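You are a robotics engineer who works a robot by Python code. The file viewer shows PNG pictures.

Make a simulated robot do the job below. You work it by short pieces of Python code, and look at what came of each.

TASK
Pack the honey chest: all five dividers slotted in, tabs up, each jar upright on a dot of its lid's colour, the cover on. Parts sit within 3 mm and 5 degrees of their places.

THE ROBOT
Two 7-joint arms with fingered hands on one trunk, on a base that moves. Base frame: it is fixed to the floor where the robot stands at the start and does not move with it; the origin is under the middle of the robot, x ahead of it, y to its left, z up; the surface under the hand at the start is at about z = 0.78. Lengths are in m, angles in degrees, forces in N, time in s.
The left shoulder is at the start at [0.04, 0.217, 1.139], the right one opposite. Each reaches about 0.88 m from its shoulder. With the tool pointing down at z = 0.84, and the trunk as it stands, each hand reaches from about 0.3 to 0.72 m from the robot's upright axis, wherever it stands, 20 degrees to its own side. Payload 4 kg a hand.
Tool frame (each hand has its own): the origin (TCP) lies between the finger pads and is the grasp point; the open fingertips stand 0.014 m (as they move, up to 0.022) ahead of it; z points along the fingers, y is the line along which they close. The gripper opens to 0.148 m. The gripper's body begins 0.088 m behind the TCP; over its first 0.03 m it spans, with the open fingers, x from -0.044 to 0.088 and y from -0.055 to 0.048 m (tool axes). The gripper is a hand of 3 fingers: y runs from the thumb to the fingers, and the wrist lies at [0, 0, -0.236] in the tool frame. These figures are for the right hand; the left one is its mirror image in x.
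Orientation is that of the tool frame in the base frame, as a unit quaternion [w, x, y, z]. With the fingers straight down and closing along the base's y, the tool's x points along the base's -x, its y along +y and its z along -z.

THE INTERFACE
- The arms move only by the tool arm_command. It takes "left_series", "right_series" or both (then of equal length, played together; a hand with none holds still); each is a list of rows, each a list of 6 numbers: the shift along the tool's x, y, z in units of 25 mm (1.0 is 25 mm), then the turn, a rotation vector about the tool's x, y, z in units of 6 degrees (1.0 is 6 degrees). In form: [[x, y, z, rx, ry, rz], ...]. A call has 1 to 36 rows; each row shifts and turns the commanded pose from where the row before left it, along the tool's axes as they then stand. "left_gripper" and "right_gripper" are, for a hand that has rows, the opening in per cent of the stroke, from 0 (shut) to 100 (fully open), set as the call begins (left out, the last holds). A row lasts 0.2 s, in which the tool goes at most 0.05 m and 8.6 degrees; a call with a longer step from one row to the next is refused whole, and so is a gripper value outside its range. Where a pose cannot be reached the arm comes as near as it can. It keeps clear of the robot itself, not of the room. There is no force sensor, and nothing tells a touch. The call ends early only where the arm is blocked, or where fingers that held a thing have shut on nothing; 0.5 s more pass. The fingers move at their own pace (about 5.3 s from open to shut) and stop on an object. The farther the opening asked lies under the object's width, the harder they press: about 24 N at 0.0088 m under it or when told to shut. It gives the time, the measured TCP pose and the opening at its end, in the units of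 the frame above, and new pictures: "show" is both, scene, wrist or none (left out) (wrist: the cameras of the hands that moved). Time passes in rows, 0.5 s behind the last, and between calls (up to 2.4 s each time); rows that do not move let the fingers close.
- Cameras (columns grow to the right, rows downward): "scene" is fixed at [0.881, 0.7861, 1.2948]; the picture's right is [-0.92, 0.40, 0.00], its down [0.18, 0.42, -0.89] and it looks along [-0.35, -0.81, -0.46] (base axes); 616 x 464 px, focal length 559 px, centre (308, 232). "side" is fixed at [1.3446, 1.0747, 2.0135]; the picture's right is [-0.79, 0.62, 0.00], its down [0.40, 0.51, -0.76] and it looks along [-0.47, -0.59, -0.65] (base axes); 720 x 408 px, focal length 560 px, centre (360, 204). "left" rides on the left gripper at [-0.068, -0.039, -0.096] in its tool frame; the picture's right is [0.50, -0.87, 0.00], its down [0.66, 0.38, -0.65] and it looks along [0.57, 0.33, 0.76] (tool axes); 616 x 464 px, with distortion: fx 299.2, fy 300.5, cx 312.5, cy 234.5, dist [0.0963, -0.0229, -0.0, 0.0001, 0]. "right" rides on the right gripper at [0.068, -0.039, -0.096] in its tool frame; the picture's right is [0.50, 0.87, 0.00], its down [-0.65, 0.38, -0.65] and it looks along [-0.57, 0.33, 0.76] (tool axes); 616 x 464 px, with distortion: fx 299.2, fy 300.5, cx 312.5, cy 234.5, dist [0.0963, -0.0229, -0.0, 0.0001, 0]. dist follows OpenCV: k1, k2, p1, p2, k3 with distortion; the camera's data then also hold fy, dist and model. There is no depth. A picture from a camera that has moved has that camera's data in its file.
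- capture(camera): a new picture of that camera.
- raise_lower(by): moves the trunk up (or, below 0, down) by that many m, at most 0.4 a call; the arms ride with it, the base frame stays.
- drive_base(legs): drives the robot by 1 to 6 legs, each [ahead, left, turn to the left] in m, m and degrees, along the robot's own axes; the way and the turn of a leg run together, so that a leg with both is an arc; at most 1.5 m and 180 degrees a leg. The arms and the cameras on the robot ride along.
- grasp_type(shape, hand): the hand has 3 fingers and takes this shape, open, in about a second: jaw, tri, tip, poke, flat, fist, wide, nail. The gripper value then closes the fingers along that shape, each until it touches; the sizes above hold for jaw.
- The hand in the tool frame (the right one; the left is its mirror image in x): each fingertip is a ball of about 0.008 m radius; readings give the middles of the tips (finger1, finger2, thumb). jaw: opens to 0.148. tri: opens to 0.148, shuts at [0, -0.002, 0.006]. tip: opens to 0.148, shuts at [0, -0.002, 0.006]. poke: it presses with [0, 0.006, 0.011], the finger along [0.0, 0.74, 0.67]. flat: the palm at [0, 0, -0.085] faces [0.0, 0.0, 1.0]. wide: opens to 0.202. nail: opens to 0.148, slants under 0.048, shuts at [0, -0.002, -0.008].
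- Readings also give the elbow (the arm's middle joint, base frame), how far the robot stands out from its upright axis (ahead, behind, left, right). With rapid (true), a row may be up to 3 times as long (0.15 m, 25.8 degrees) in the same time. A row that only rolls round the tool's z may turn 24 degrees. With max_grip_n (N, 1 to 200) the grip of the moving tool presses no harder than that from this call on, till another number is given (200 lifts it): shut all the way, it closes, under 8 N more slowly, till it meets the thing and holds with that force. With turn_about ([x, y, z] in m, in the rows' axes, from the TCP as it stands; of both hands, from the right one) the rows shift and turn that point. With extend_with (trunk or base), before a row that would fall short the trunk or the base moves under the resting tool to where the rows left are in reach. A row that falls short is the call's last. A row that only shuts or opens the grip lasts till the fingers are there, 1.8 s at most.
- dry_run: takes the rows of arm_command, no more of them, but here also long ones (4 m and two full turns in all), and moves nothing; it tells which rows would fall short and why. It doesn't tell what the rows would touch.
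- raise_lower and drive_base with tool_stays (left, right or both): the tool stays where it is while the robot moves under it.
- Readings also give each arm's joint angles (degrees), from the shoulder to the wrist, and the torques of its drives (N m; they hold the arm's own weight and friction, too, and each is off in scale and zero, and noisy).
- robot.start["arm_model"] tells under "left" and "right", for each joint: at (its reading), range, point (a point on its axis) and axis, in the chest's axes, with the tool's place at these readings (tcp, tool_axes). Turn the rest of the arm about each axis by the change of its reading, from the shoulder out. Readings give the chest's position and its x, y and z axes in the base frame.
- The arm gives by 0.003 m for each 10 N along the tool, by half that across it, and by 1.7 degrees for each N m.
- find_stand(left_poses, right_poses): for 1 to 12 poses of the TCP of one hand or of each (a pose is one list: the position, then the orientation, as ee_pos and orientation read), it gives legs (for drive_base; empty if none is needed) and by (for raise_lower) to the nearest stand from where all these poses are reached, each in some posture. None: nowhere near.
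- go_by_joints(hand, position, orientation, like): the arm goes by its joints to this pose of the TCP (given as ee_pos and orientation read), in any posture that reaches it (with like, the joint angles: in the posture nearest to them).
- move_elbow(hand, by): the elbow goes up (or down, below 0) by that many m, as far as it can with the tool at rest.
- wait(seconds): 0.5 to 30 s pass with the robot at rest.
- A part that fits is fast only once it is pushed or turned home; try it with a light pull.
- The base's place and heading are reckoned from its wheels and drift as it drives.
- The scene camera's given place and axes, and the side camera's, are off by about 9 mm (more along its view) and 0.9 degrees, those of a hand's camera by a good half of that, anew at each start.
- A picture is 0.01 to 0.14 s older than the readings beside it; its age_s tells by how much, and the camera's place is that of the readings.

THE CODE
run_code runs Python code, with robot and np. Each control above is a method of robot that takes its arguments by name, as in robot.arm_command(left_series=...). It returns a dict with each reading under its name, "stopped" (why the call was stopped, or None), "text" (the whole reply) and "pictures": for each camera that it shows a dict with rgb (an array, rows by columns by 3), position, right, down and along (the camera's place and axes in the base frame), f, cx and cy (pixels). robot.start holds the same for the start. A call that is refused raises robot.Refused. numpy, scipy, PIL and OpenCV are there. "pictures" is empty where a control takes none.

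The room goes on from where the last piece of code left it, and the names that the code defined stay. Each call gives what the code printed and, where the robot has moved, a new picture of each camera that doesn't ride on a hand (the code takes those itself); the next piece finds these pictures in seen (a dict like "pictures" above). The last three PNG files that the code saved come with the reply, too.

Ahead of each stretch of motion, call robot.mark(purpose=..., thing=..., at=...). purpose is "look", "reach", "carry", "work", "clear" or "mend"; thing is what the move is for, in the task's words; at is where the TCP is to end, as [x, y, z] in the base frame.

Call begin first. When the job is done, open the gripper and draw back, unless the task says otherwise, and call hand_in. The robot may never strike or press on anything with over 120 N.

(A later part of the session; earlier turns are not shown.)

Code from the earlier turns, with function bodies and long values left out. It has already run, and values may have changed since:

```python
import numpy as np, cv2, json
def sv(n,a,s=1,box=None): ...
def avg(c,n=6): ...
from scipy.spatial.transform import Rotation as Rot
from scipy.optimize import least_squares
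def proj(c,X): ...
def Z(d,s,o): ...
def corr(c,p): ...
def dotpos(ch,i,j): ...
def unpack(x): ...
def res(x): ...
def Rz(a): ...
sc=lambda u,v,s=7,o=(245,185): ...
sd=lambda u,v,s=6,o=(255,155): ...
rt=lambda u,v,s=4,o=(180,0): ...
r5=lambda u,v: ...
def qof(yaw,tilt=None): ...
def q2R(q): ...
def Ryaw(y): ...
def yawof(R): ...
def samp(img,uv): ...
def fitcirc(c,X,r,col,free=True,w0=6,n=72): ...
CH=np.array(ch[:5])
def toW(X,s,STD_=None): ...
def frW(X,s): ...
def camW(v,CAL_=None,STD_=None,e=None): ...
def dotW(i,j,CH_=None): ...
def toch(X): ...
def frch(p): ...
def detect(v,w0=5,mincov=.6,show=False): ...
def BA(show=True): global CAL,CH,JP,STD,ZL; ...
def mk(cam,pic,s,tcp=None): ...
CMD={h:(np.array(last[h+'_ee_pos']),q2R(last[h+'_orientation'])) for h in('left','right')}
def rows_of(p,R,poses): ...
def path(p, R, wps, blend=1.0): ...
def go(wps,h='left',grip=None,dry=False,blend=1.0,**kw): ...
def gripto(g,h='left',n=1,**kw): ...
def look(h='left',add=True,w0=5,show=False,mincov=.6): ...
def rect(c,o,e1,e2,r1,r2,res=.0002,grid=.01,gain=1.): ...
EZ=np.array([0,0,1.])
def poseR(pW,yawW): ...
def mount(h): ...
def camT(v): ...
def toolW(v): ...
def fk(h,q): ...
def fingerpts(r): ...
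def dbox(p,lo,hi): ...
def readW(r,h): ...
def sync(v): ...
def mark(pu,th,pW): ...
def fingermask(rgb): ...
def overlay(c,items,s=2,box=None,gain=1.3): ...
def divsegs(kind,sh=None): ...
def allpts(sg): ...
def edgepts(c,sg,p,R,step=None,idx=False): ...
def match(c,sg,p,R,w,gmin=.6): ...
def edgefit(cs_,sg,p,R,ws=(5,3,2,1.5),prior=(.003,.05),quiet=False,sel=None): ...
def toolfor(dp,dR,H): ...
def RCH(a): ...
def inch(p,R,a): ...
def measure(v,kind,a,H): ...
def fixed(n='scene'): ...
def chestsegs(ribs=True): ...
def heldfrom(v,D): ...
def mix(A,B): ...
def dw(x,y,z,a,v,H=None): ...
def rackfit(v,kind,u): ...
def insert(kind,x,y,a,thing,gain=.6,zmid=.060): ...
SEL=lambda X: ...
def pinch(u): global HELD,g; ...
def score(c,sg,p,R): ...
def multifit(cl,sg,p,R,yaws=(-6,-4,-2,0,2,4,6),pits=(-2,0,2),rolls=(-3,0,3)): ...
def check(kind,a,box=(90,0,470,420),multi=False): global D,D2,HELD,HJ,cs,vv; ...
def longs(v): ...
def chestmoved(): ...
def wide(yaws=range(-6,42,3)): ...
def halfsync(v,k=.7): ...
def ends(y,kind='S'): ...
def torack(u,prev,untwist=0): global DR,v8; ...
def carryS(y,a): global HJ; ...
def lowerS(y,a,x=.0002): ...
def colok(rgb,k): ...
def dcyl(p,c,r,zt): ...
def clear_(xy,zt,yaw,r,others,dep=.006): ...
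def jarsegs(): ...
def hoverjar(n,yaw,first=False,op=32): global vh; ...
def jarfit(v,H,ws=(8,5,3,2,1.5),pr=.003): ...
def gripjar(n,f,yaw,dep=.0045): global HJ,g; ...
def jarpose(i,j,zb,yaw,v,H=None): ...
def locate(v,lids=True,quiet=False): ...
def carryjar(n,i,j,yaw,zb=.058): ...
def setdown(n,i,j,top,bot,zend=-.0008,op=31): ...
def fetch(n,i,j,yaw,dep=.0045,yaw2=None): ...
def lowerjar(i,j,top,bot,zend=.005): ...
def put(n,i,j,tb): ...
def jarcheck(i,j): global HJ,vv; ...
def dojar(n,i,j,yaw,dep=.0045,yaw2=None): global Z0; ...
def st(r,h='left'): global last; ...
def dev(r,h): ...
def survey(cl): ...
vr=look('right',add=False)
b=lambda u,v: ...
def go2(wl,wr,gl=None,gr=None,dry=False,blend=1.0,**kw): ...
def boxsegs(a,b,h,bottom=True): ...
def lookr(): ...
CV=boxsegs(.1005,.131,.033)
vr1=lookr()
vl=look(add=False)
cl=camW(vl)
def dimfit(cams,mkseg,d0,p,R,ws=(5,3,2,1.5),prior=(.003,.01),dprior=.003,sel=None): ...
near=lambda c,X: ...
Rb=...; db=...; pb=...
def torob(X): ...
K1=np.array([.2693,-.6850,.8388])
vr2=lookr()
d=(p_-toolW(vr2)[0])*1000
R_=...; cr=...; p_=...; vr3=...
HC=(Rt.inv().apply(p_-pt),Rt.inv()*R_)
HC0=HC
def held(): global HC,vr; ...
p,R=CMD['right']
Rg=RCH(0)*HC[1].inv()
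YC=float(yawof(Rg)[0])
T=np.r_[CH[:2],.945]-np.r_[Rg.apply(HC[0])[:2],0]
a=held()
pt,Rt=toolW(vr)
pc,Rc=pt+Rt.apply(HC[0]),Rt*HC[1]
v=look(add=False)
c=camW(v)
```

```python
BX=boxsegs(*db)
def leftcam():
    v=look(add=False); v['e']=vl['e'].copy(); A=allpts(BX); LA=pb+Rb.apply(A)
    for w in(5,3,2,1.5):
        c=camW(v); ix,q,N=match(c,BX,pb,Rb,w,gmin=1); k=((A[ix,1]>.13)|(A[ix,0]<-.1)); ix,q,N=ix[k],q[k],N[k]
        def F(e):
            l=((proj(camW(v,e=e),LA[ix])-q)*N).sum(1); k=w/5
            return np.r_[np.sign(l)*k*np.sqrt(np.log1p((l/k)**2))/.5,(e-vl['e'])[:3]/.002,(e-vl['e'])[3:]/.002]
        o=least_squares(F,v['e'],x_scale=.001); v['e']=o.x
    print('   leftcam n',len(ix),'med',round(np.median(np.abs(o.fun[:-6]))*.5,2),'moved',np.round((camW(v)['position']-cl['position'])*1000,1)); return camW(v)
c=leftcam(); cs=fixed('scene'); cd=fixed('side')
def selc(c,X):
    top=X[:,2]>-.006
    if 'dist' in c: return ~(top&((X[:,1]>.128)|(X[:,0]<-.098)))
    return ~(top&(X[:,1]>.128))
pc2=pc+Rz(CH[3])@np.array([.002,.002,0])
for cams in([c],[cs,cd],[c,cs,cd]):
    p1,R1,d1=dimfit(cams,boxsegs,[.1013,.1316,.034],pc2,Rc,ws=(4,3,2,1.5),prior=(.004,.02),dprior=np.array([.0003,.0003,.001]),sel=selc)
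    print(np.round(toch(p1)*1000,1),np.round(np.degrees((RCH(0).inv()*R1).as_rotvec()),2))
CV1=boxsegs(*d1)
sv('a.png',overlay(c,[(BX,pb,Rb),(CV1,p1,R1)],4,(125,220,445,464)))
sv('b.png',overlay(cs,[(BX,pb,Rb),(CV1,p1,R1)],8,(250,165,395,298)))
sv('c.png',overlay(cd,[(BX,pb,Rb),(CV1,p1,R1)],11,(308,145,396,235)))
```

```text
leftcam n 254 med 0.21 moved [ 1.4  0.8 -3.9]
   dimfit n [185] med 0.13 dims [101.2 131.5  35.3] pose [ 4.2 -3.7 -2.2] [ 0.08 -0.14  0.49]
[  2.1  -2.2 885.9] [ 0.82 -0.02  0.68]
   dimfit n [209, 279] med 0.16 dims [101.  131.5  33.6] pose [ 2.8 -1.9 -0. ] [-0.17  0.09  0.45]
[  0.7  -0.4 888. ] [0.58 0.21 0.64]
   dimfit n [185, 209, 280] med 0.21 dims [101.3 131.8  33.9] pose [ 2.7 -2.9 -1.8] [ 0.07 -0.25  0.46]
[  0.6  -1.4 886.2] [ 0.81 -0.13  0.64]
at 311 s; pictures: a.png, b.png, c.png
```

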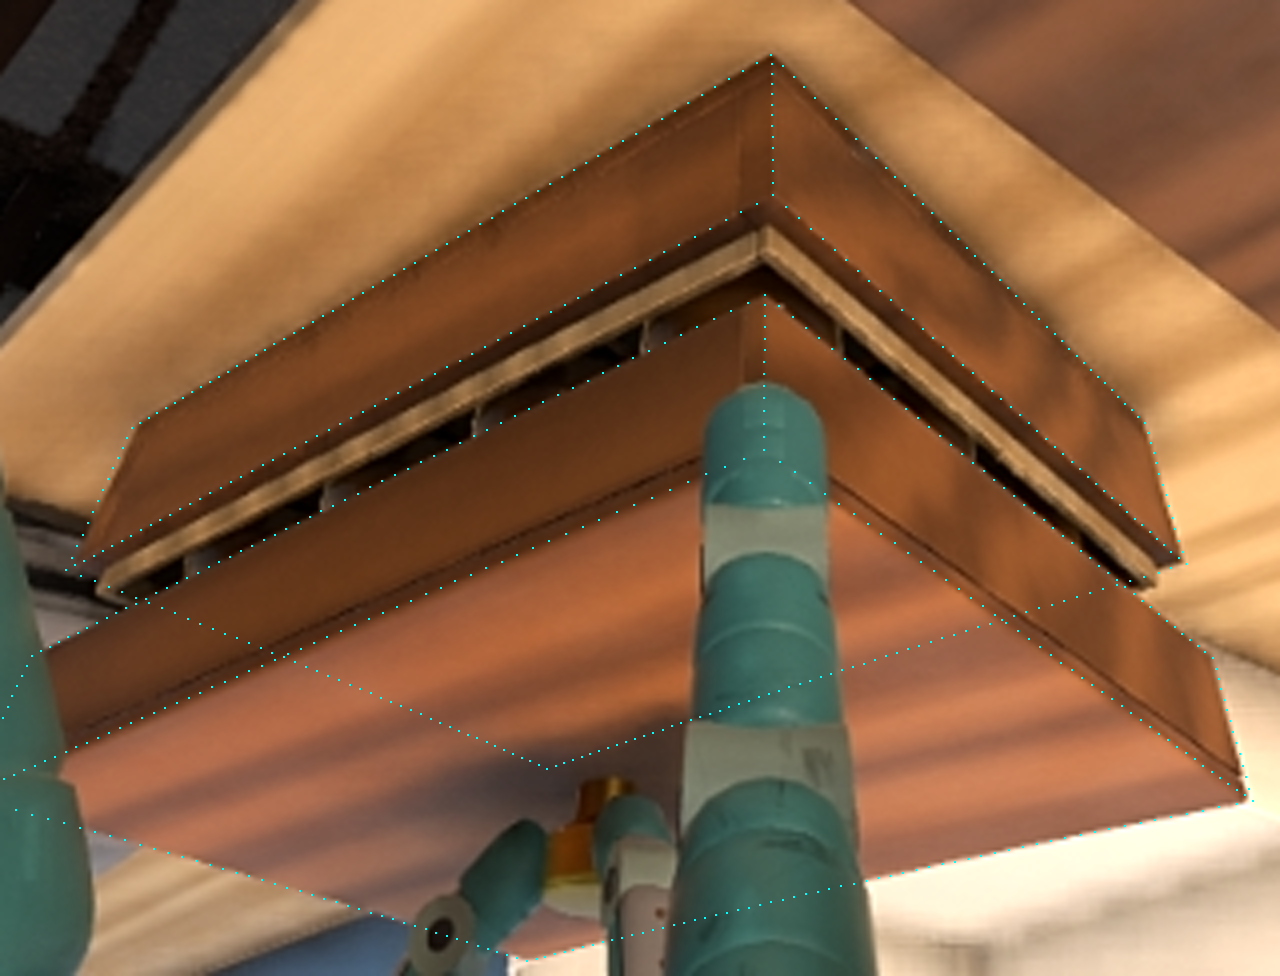

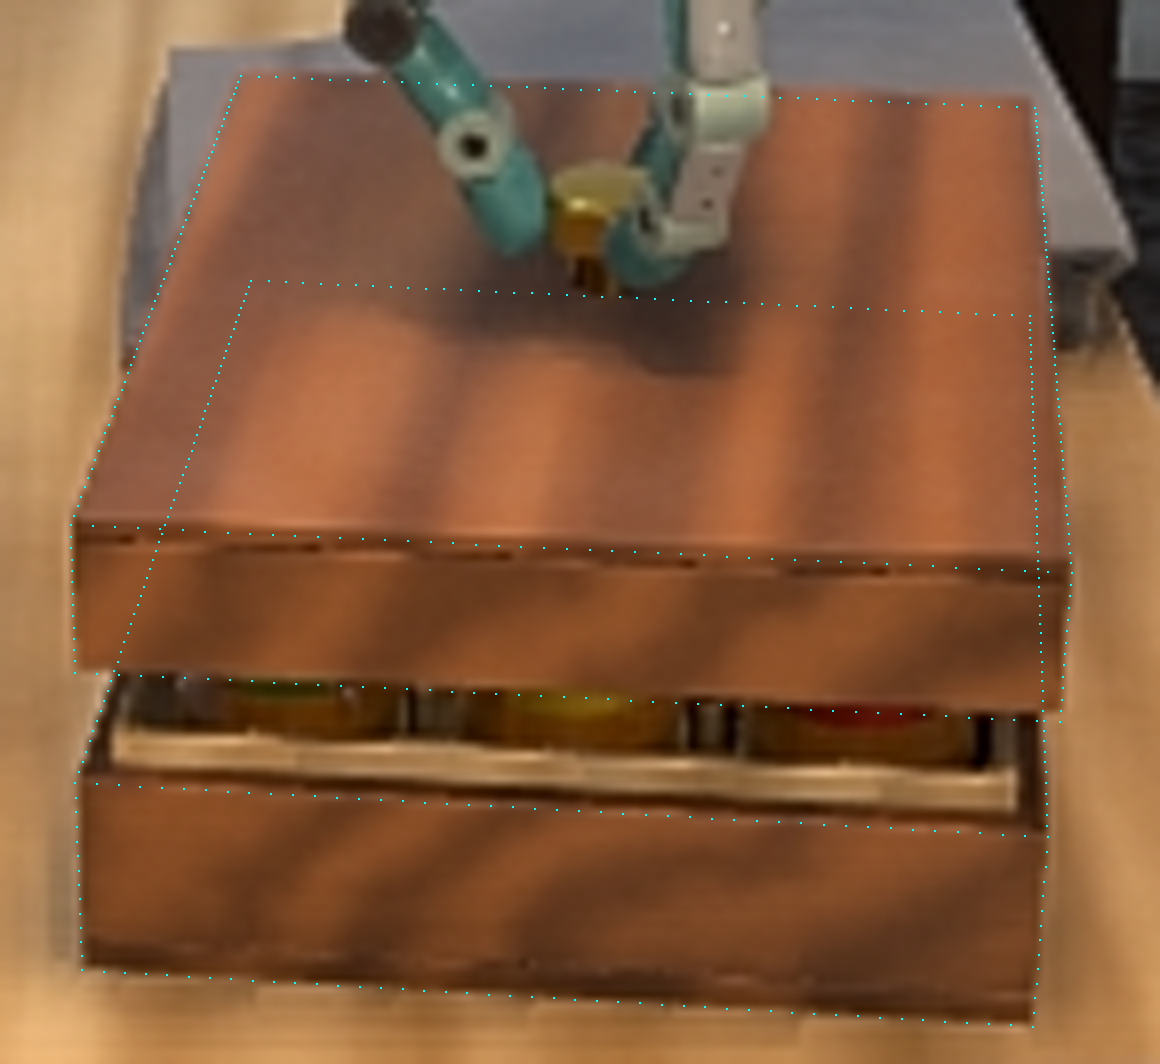

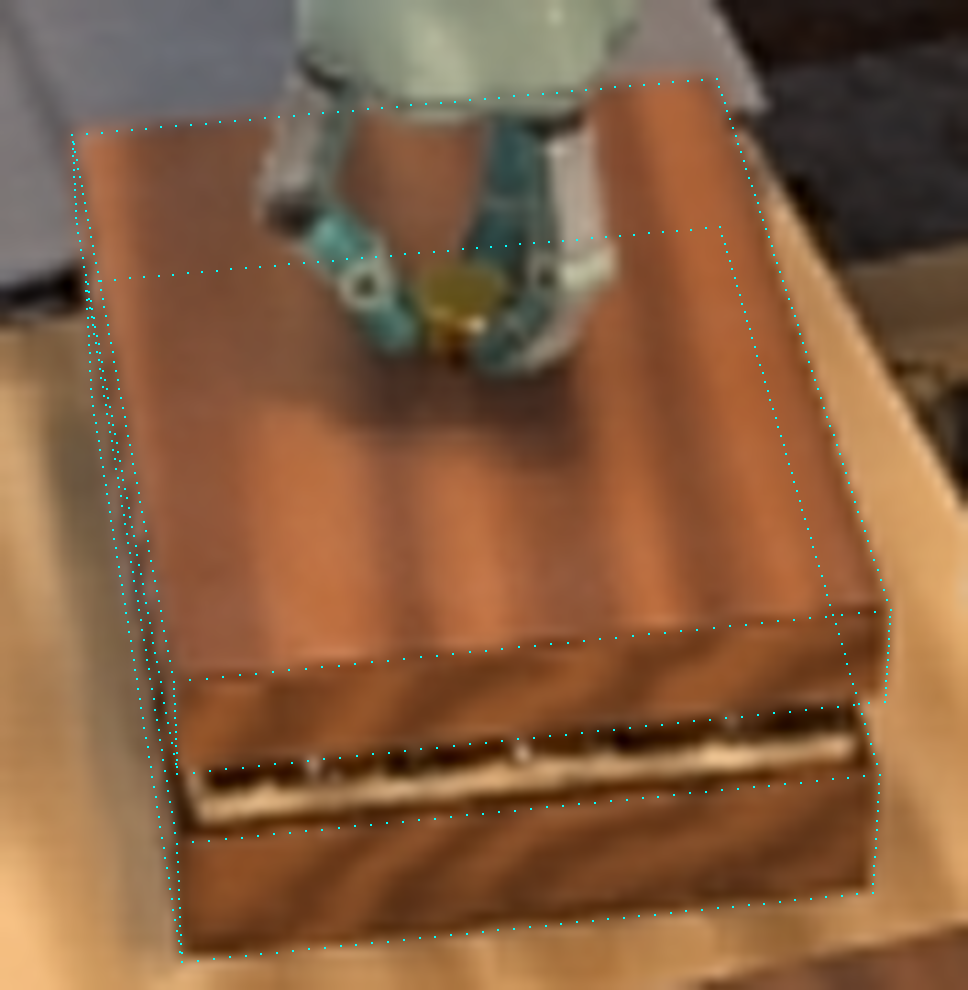

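```python
def covermove(p1,R1,z,k=1.,kr=1.,v=.004,first=.45):
    p,R=CMD['right']; dR=Rot.from_rotvec(kr*(RCH(0)*R1.inv()).as_rotvec()); o=R.apply(HC[0])
    q=p+o-dR.apply(o)+np.r_[k*(CH[:2]-p1[:2]),0]; dz=z-p1[2]
    return go([(q+EZ*dz*first,dR*R,v),(q+EZ*dz,dR*R,v)],h='right',blend=.6)
def covercheck(pg,Rg_):
    global c,cs,cd
    held(); c=leftcam(); cs=fixed('scene'); cd=fixed('side')
    for cams in([c],[cs,cd],[c,cs,cd]):
        p1,R1,d1=dimfit(cams,boxsegs,[.1013,.1316,.034],pg,Rg_,ws=(4,3,2,1.5),prior=(.004,.02),dprior=np.array([.0001,.0001,.0003]),sel=selc)
        print('   ->',np.round(toch(p1)*1000,1),np.round(np.degrees((RCH(0).inv()*R1).as_rotvec()),2))
    pt,Rt=toolW(vr); print('   right says',np.round(toch(pt+Rt.apply(HC[0]))*1000,1),np.round(np.degrees((RCH(0).inv()*Rt*HC[1]).as_rotvec()),2))
    CV1=boxsegs(*d1)
    sv('a.png',overlay(c,[(BX,pb,Rb),(CV1,p1,R1)],4,(125,220,445,464)))
    sv('b.png',overlay(cs,[(BX,pb,Rb),(CV1,p1,R1)],8,(250,165,395,298)))
    return p1,R1
covermove(p1,R1,.8745,k=.9,kr=.95)
p1,R1=covercheck(np.r_[CH[:2],.8745],RCH(0))
```

```text
r t 312.9 [ 0.4882 -0.0657  0.8995] w 0.0226 q [  93    5  -94   91 -121  106   61] elb 1.16  dev [-2.8  0.9 -3.8] [-0.4  0.2  0. ]
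   cover in hand [ 0.4  1.8 22.1] turned [ 1.52  0.49 -0.29]
   leftcam n 253 med 0.2 moved [ 1.3  1.  -3.7]
   dimfit n [200] med 0.1 dims [101.3 131.6  34.2] pose [ 0.8 -1.4 -0.6] [-0.27 -0.08  0.24]
   -> [  0.8  -1.4 873.9] [-0.27 -0.08  0.24]
   dimfit n [215, 281] med 0.17 dims [101.3 131.6  34. ] pose [ 0.5 -3.1 -0. ] [-0.37  0.23  0.27]
   -> [  0.5  -3.1 874.5] [-0.37  0.23  0.27]
   dimfit n [201, 215, 281] med 0.18 dims [101.2 131.6  34. ] pose [ 0.4 -1.2 -0.4] [-0.24 -0.08  0.29]
   -> [  0.4  -1.2 874.1] [-0.24 -0.08  0.29]
   right says [ -3.3  -0.6 876. ] [-0.23  0.13 -0.21]
at 313 s; pictures: scene, side, a.png, b.png
```

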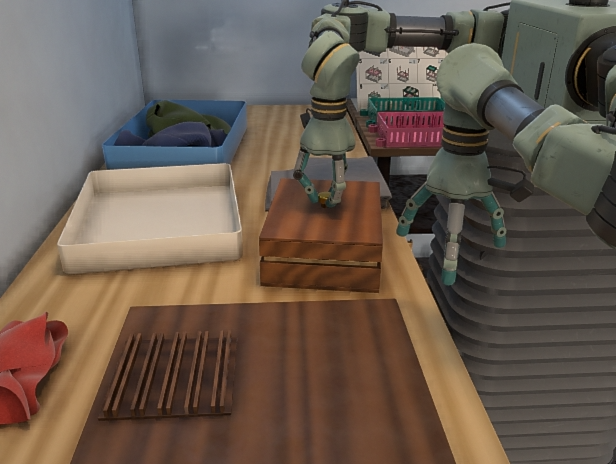

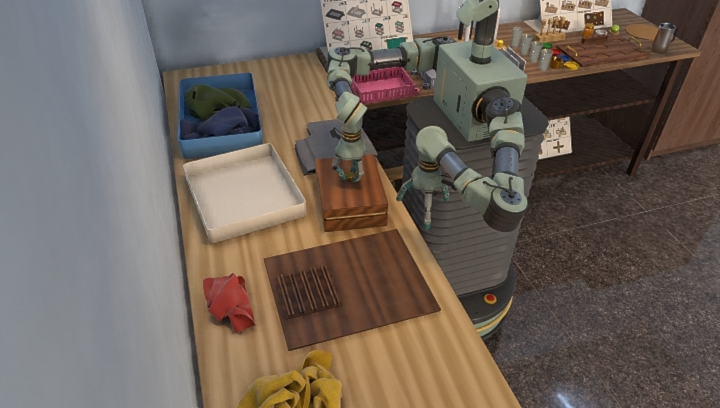

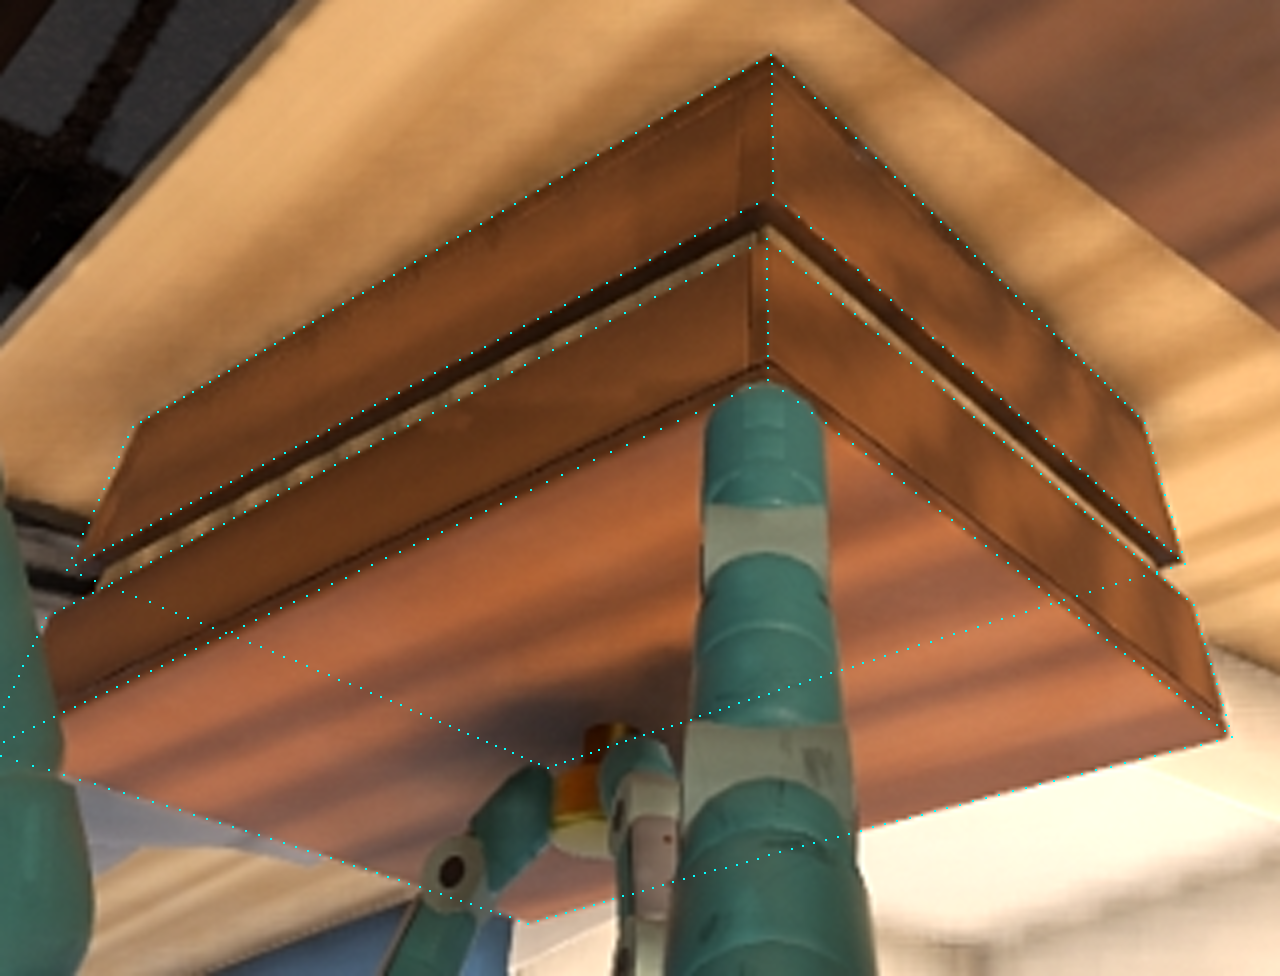

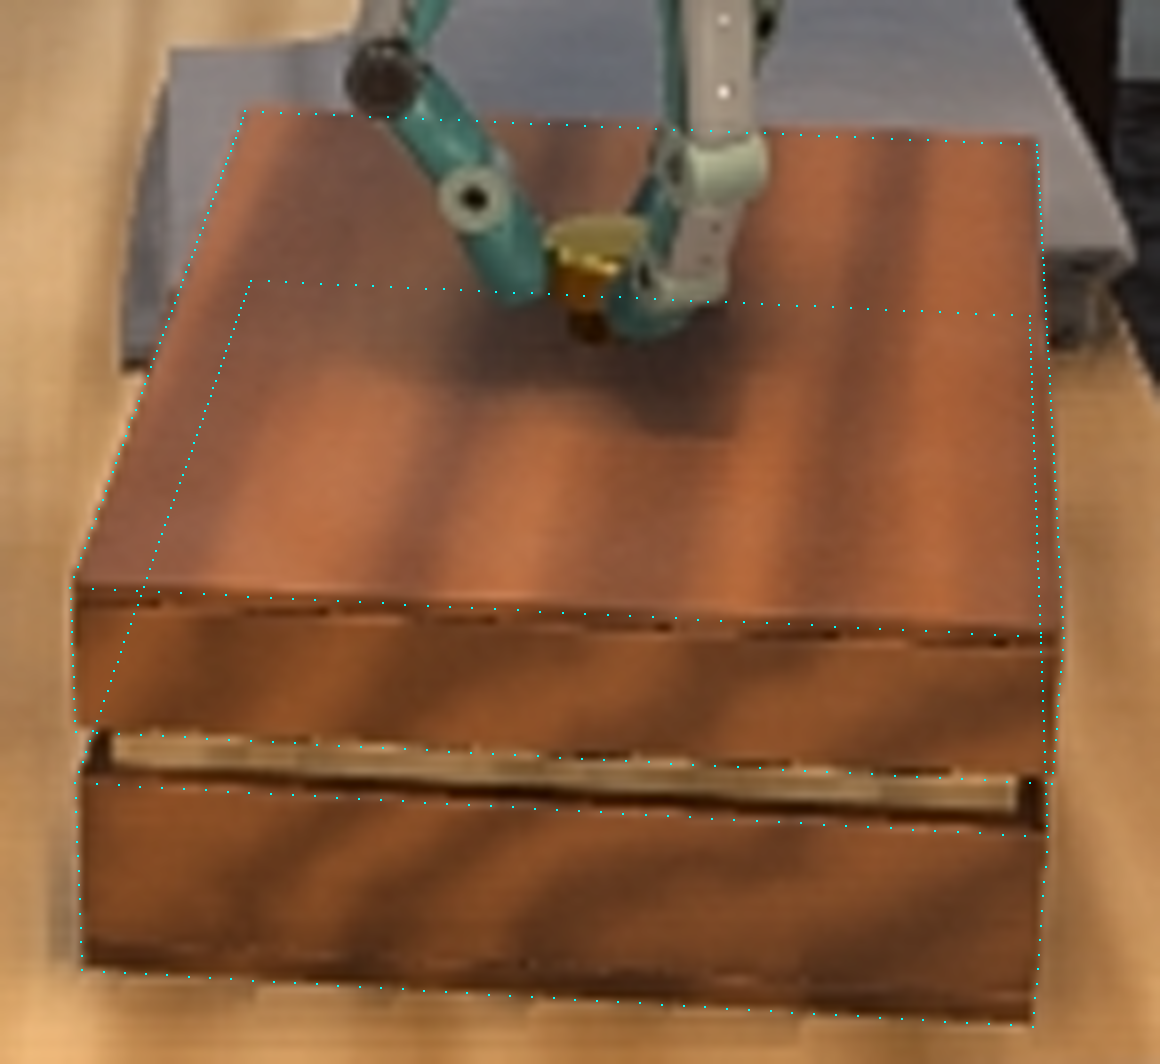

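```python
covermove(p1,R1,.867,k=1.0,kr=.8,v=.003,first=.15)
p1,R1=covercheck(np.r_[CH[:2],.8675],RCH(0))
```

```text
r t 314.3 [ 0.4898 -0.0627  0.8908] w 0.0226 q [  92    5  -94   90 -122  106   61] elb 1.15  dev [-1.4  2.7 -5.4] [-0.6  0.2  0.2]
   cover in hand [ 0.2  1.8 22. ] turned [ 1.39  0.49 -0.22]
   leftcam n 254 med 0.19 moved [ 1.3  1.4 -3.4]
   dimfit n [203] med 0.12 dims [101.3 131.6  34.4] pose [ 0.1  0.5 -0.3] [-0.33 -0.11  0.2 ]
   -> [  0.1   0.5 867.2] [-0.33 -0.11  0.2 ]
   dimfit n [214, 280] med 0.19 dims [101.3 131.6  34.1] pose [-0.1 -1.7 -0.2] [-0.54  0.11  0.22]
   -> [ -0.1  -1.7 867.3] [-0.54  0.11  0.22]
   dimfit n [203, 214, 281] med 0.2 dims [101.2 131.6  34.1] pose [-0.3  0.6 -0.1] [-0.29 -0.14  0.21]
   -> [ -0.3   0.6 867.4] [-0.29 -0.14  0.21]
   right says [ -3.9   1.2 869.7] [-0.37 -0.   -0.07]
at 314 s; pictures: scene, side, a.png, b.png
```

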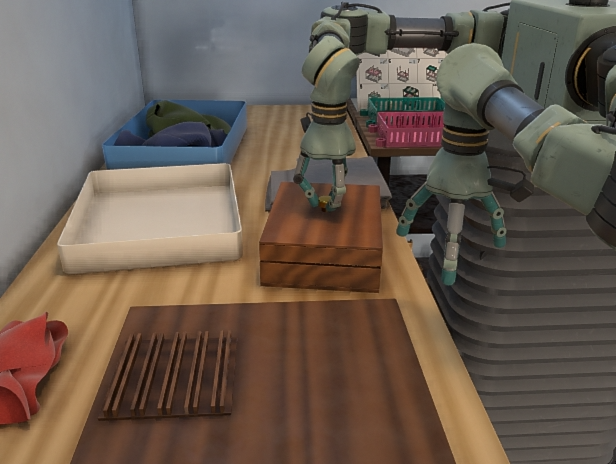

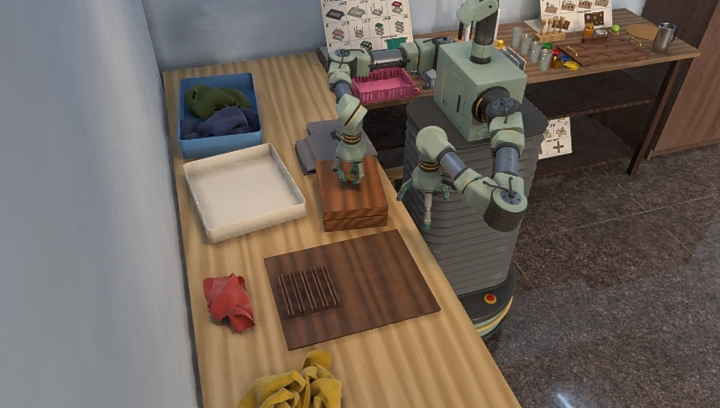

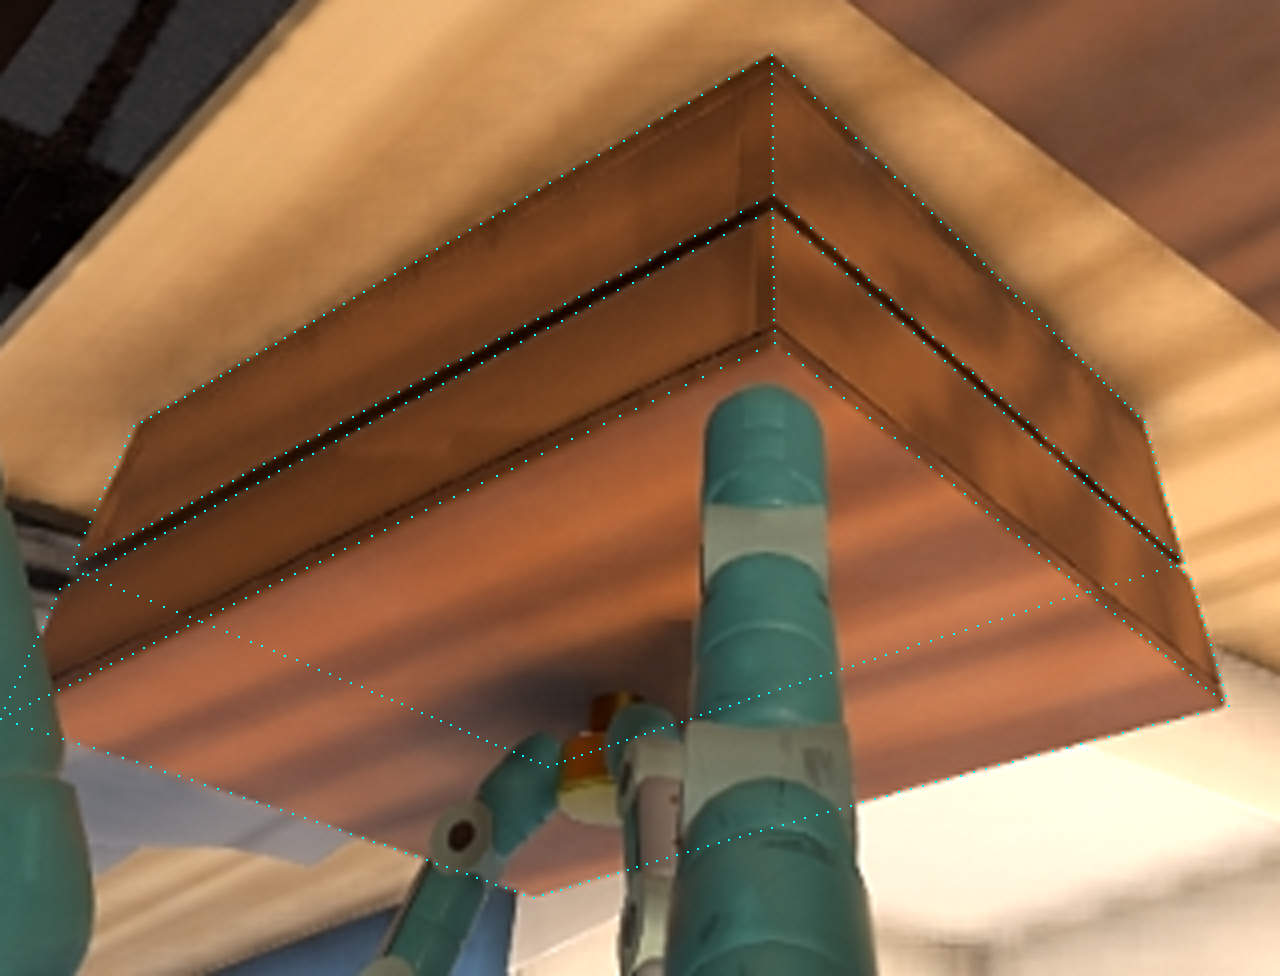

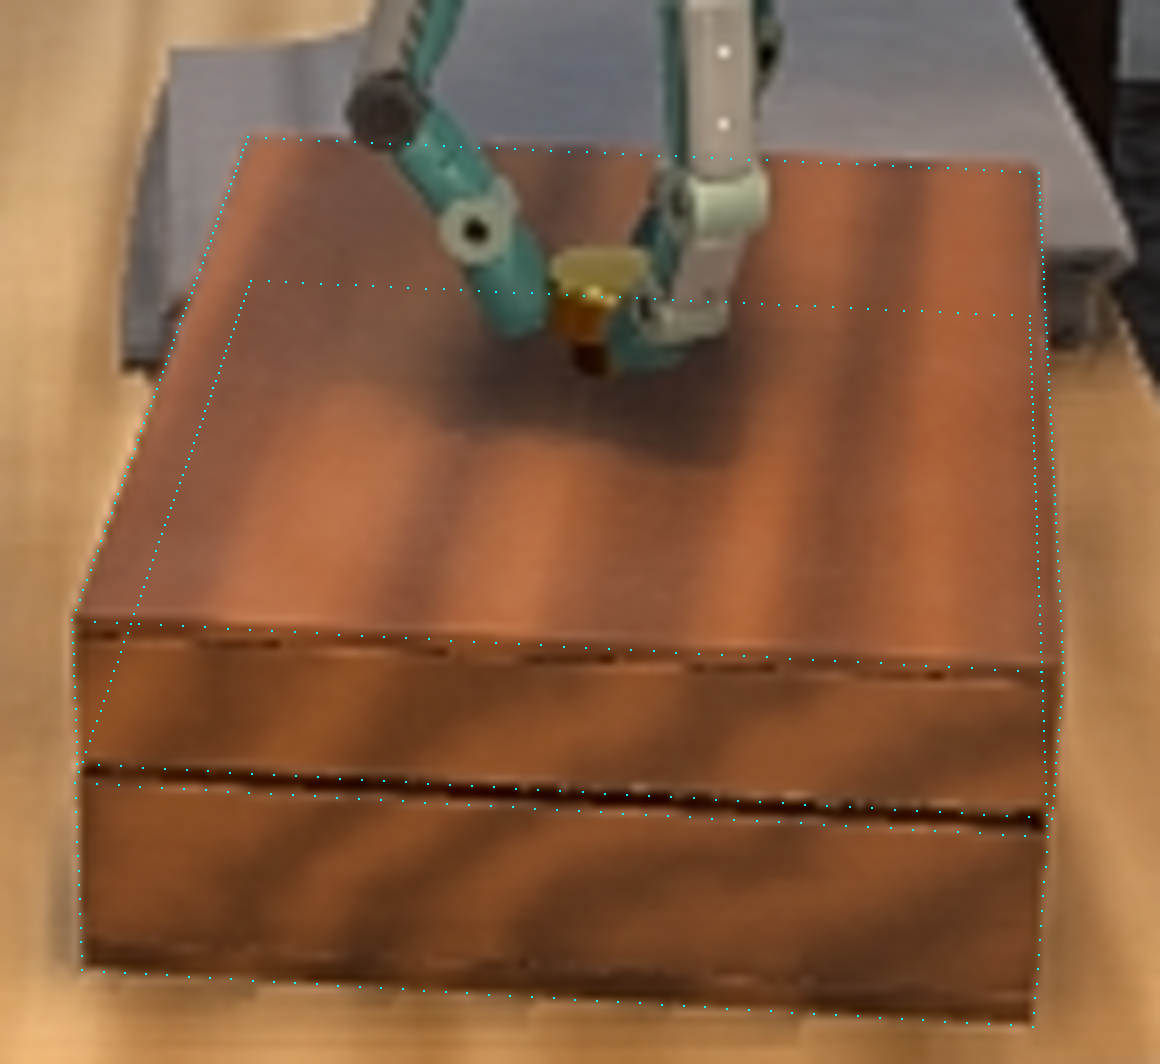

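```python
mark('work','cover',np.r_[CH[:2],.882])
tq0=np.array([v for k,v in last.items() if 'torq' in k and 'right' in k][0])
covermove(p1,R1,.8578,k=.5,kr=.6,v=.003,first=.5)
print(np.array([v for k,v in last.items() if 'torq' in k and 'right' in k][0])-tq0)
p1,R1=covercheck(np.r_[CH[:2],.862],RCH(0))
sv('c.png',c['rgb'],4,(125,220,445,464))
```

```text
r t 316.0 [ 0.4898 -0.0649  0.8857] w 0.0234 q [  92    5  -94   90 -122  105   61] elb 1.14  dev [-1.4  1.  -0.9] [-0.5 -0.1  0.4]
[-3.61 -0.77 -2.86  0.01 -0.19 -0.35  0.01]
   cover in hand [ 0.   1.7 21.6] turned [ 1.14  0.47 -0.18]
   leftcam n 235 med 0.16 moved [ 0.9  2.4 -0.8]
   dimfit n [203] med 0.16 dims [101.3 131.6  34.3] pose [-0.3  0.1  1.8] [-0.04 -0.09  0.17]
   -> [ -0.3   0.1 863.8] [-0.04 -0.09  0.17]
   dimfit n [215, 277] med 0.21 dims [101.2 131.6  33.9] pose [ 0.2 -1.2  0.9] [-0.09 -0.1   0.21]
   -> [  0.2  -1.2 862.9] [-0.09 -0.1   0.21]
   dimfit n [202, 215, 277] med 0.21 dims [101.1 131.6  34.5] pose [ 0.1 -0.2  1.5] [-0.05 -0.19  0.19]
   -> [  0.1  -0.2 863.5] [-0.05 -0.19  0.19]
   right says [ -3.    1.2 864.1] [-0.01  0.06 -0.09]
at 316 s; pictures: scene, side, a.png, b.png, c.png
```

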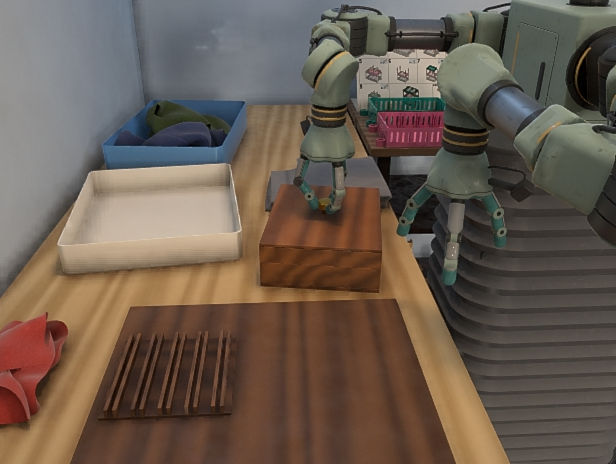

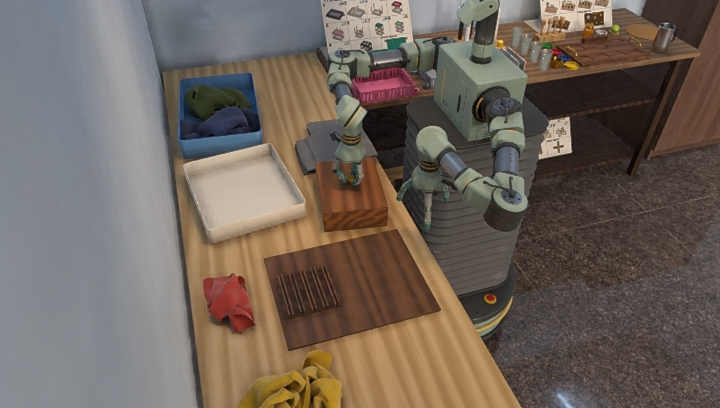

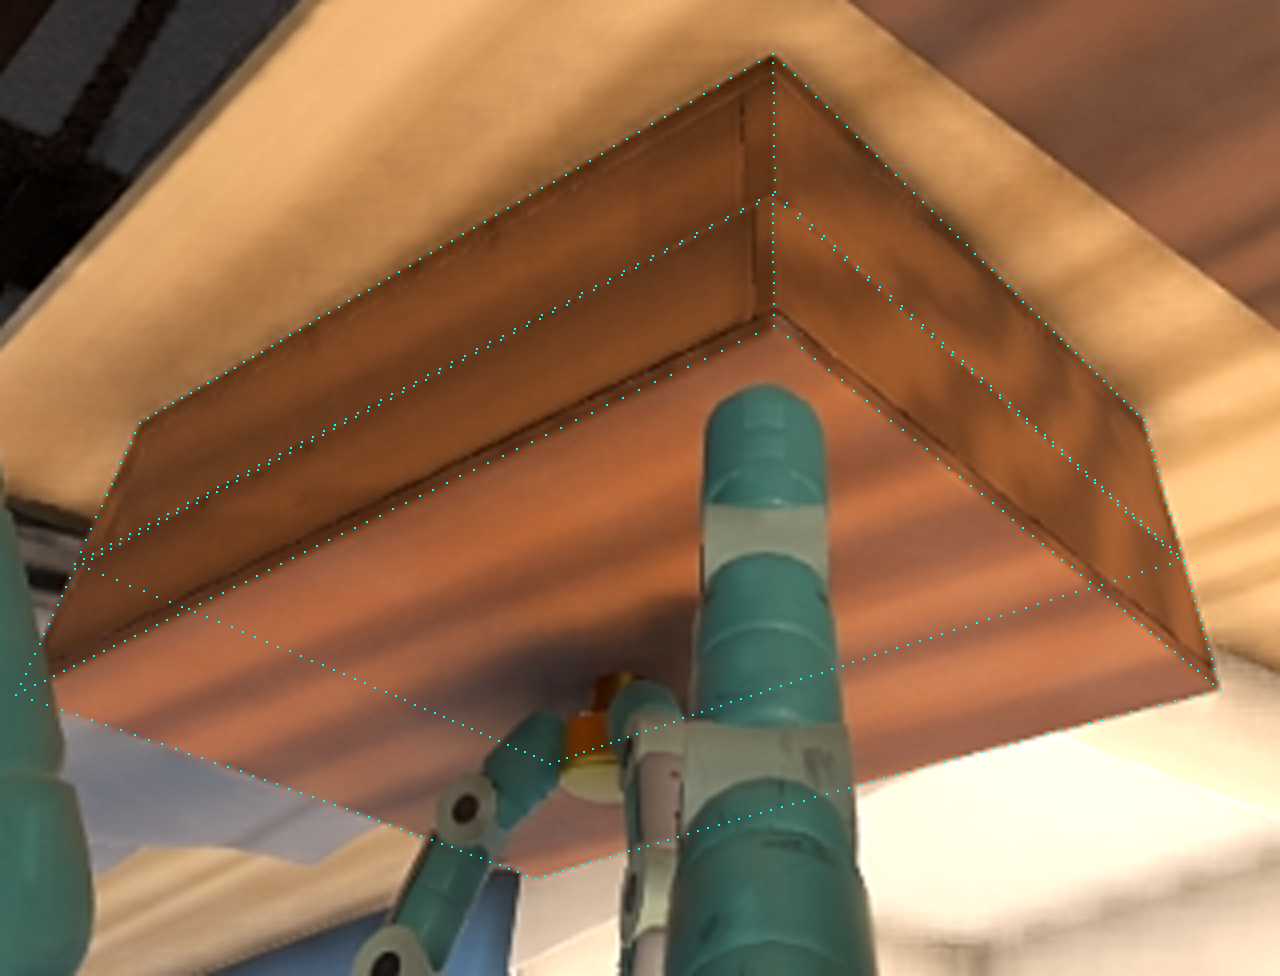

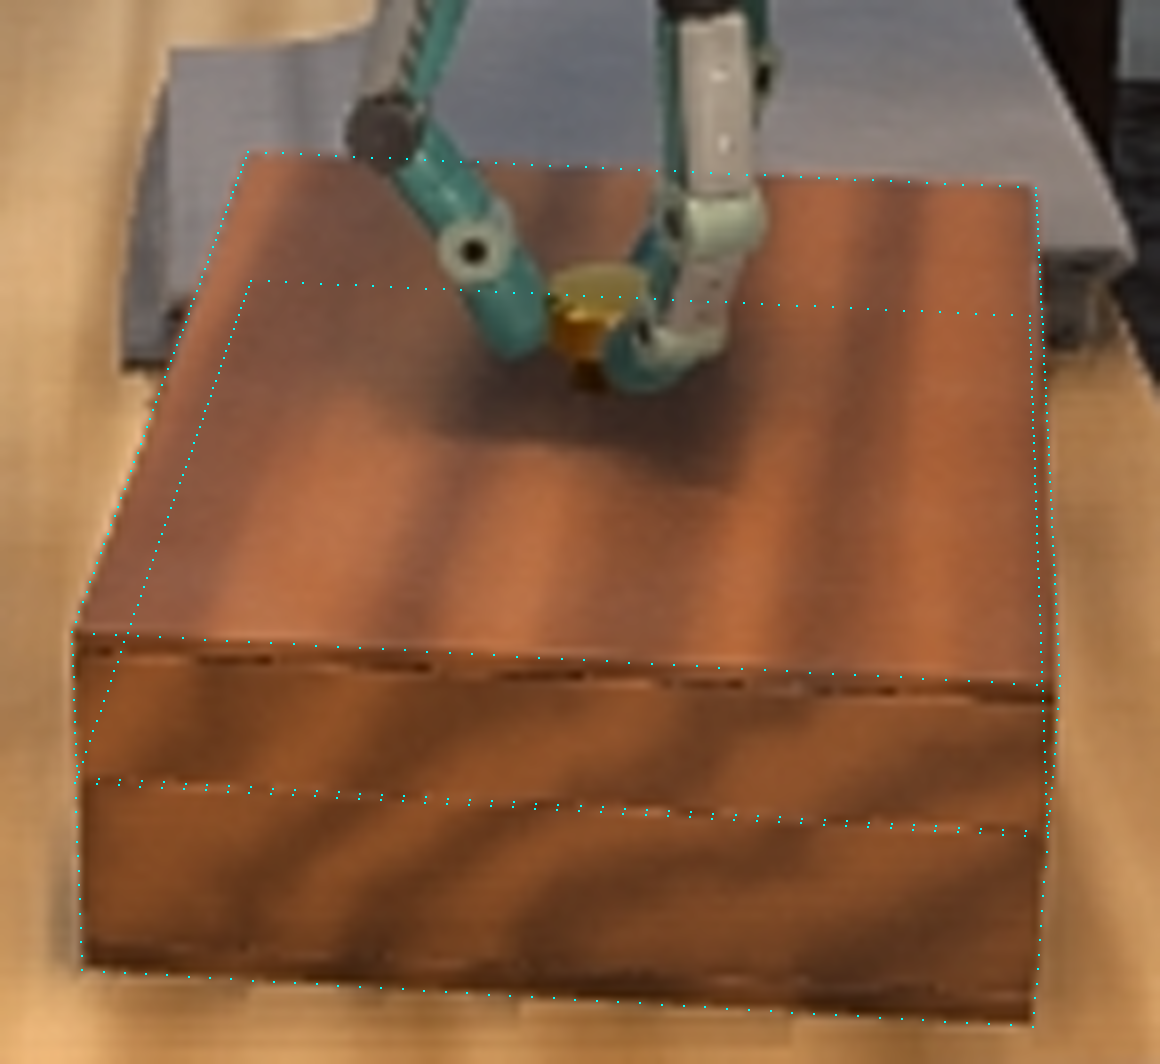

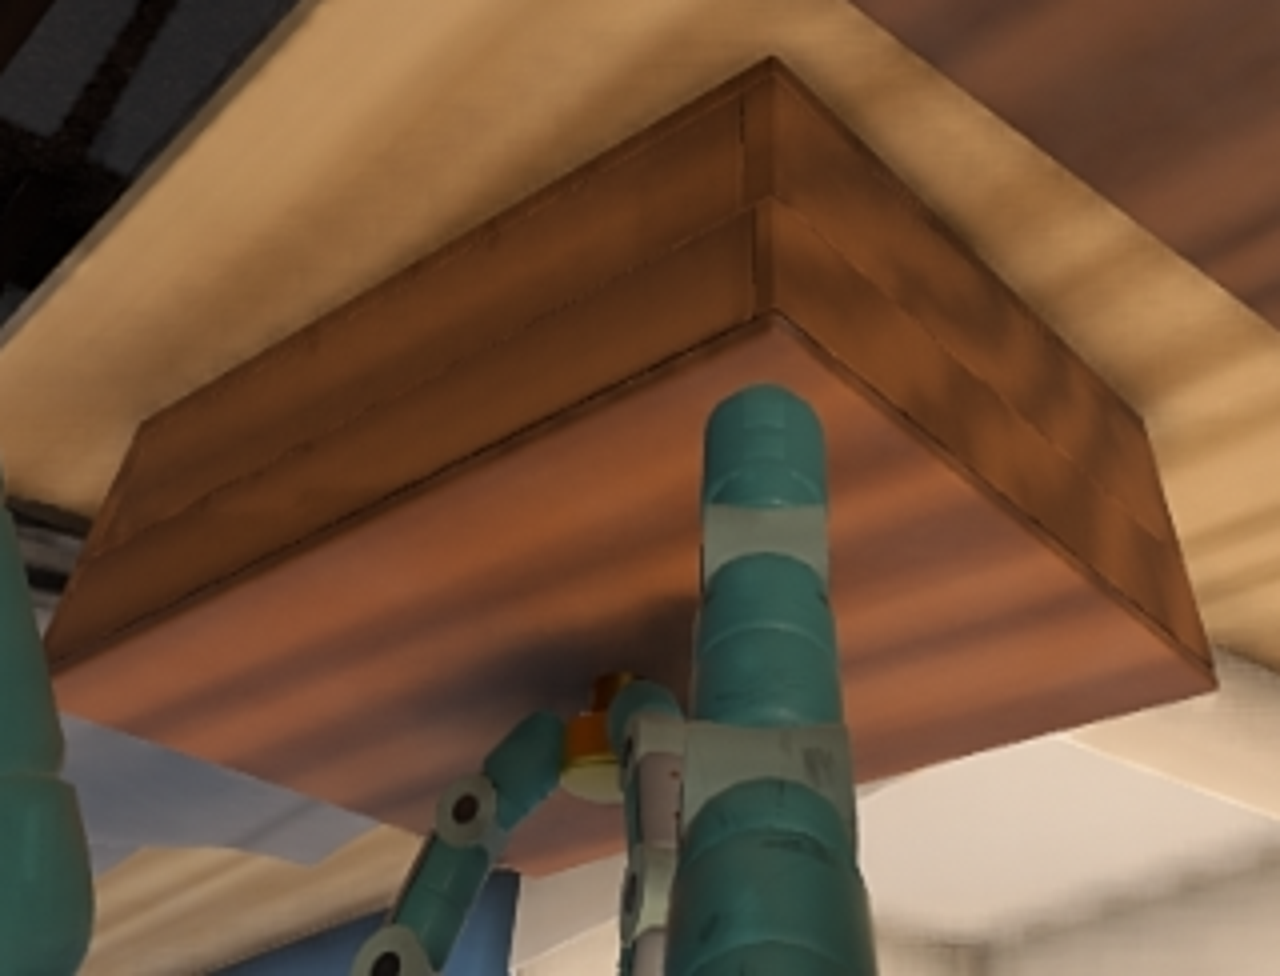

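```python
p,R=CMD['right']; E=frch([-.02,-.16,1.02])
mark('clear','cover',E)
go([(p+EZ*.003,R,.003)],h='right',grip=32,blend=.4)
assert last['right_width']>.036
go([(p+EZ*.04,R,.018),(E,Ryaw(30),.035)],h='right',grip=100)
c=leftcam(); cs=fixed('scene'); cd=fixed('side')
p1,R1,d1=dimfit([c,cs,cd],boxsegs,[.1013,.1316,.0345],np.r_[CH[:2],.863],RCH(0),ws=(4,3,2,1.5),prior=(.004,.02),dprior=np.array([.0001,.0001,.0003]),sel=selc)
print(np.round(toch(p1)*1000,1),np.round(np.degrees((RCH(0).inv()*R1).as_rotvec()),2))
sv('a.png',c['rgb'],4,(125,220,445,464))
sv('b.png',np.vstack([robot.start['pictures']['side']['rgb'],cd['rgb']]) if 'side' in robot.start['pictures'] else np.vstack([robot.start['pictures']['scene']['rgb'],cs['rgb']]),1.6)
```

```text
r t 317.0 [ 0.4881 -0.0656  0.8831] w 0.0474 q [  91    5  -95   91 -122  105   62] elb 1.14  dev [-3.1  0.3 -6.5] [-0.5  0.   0.4]
r t 319.5 [ 0.3967 -0.1981  1.0161] w 0.1467 q [ 104   30  -85  114 -115  119   84] elb 1.22  dev [-0.1  1.2 -3.9] [-0.4  0.   0.2]
   leftcam n 237 med 0.17 moved [ 0.9  2.3 -0.8]
   dimfit n [213, 223, 296] med 0.2 dims [101.2 131.6  34.7] pose [ 0.1 -0.3  0.7] [ 0.01 -0.11  0.19]
[  0.1  -0.3 863.7] [ 0.01 -0.11  0.19]
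at 320 s; pictures: scene, side, a.png, b.png
```

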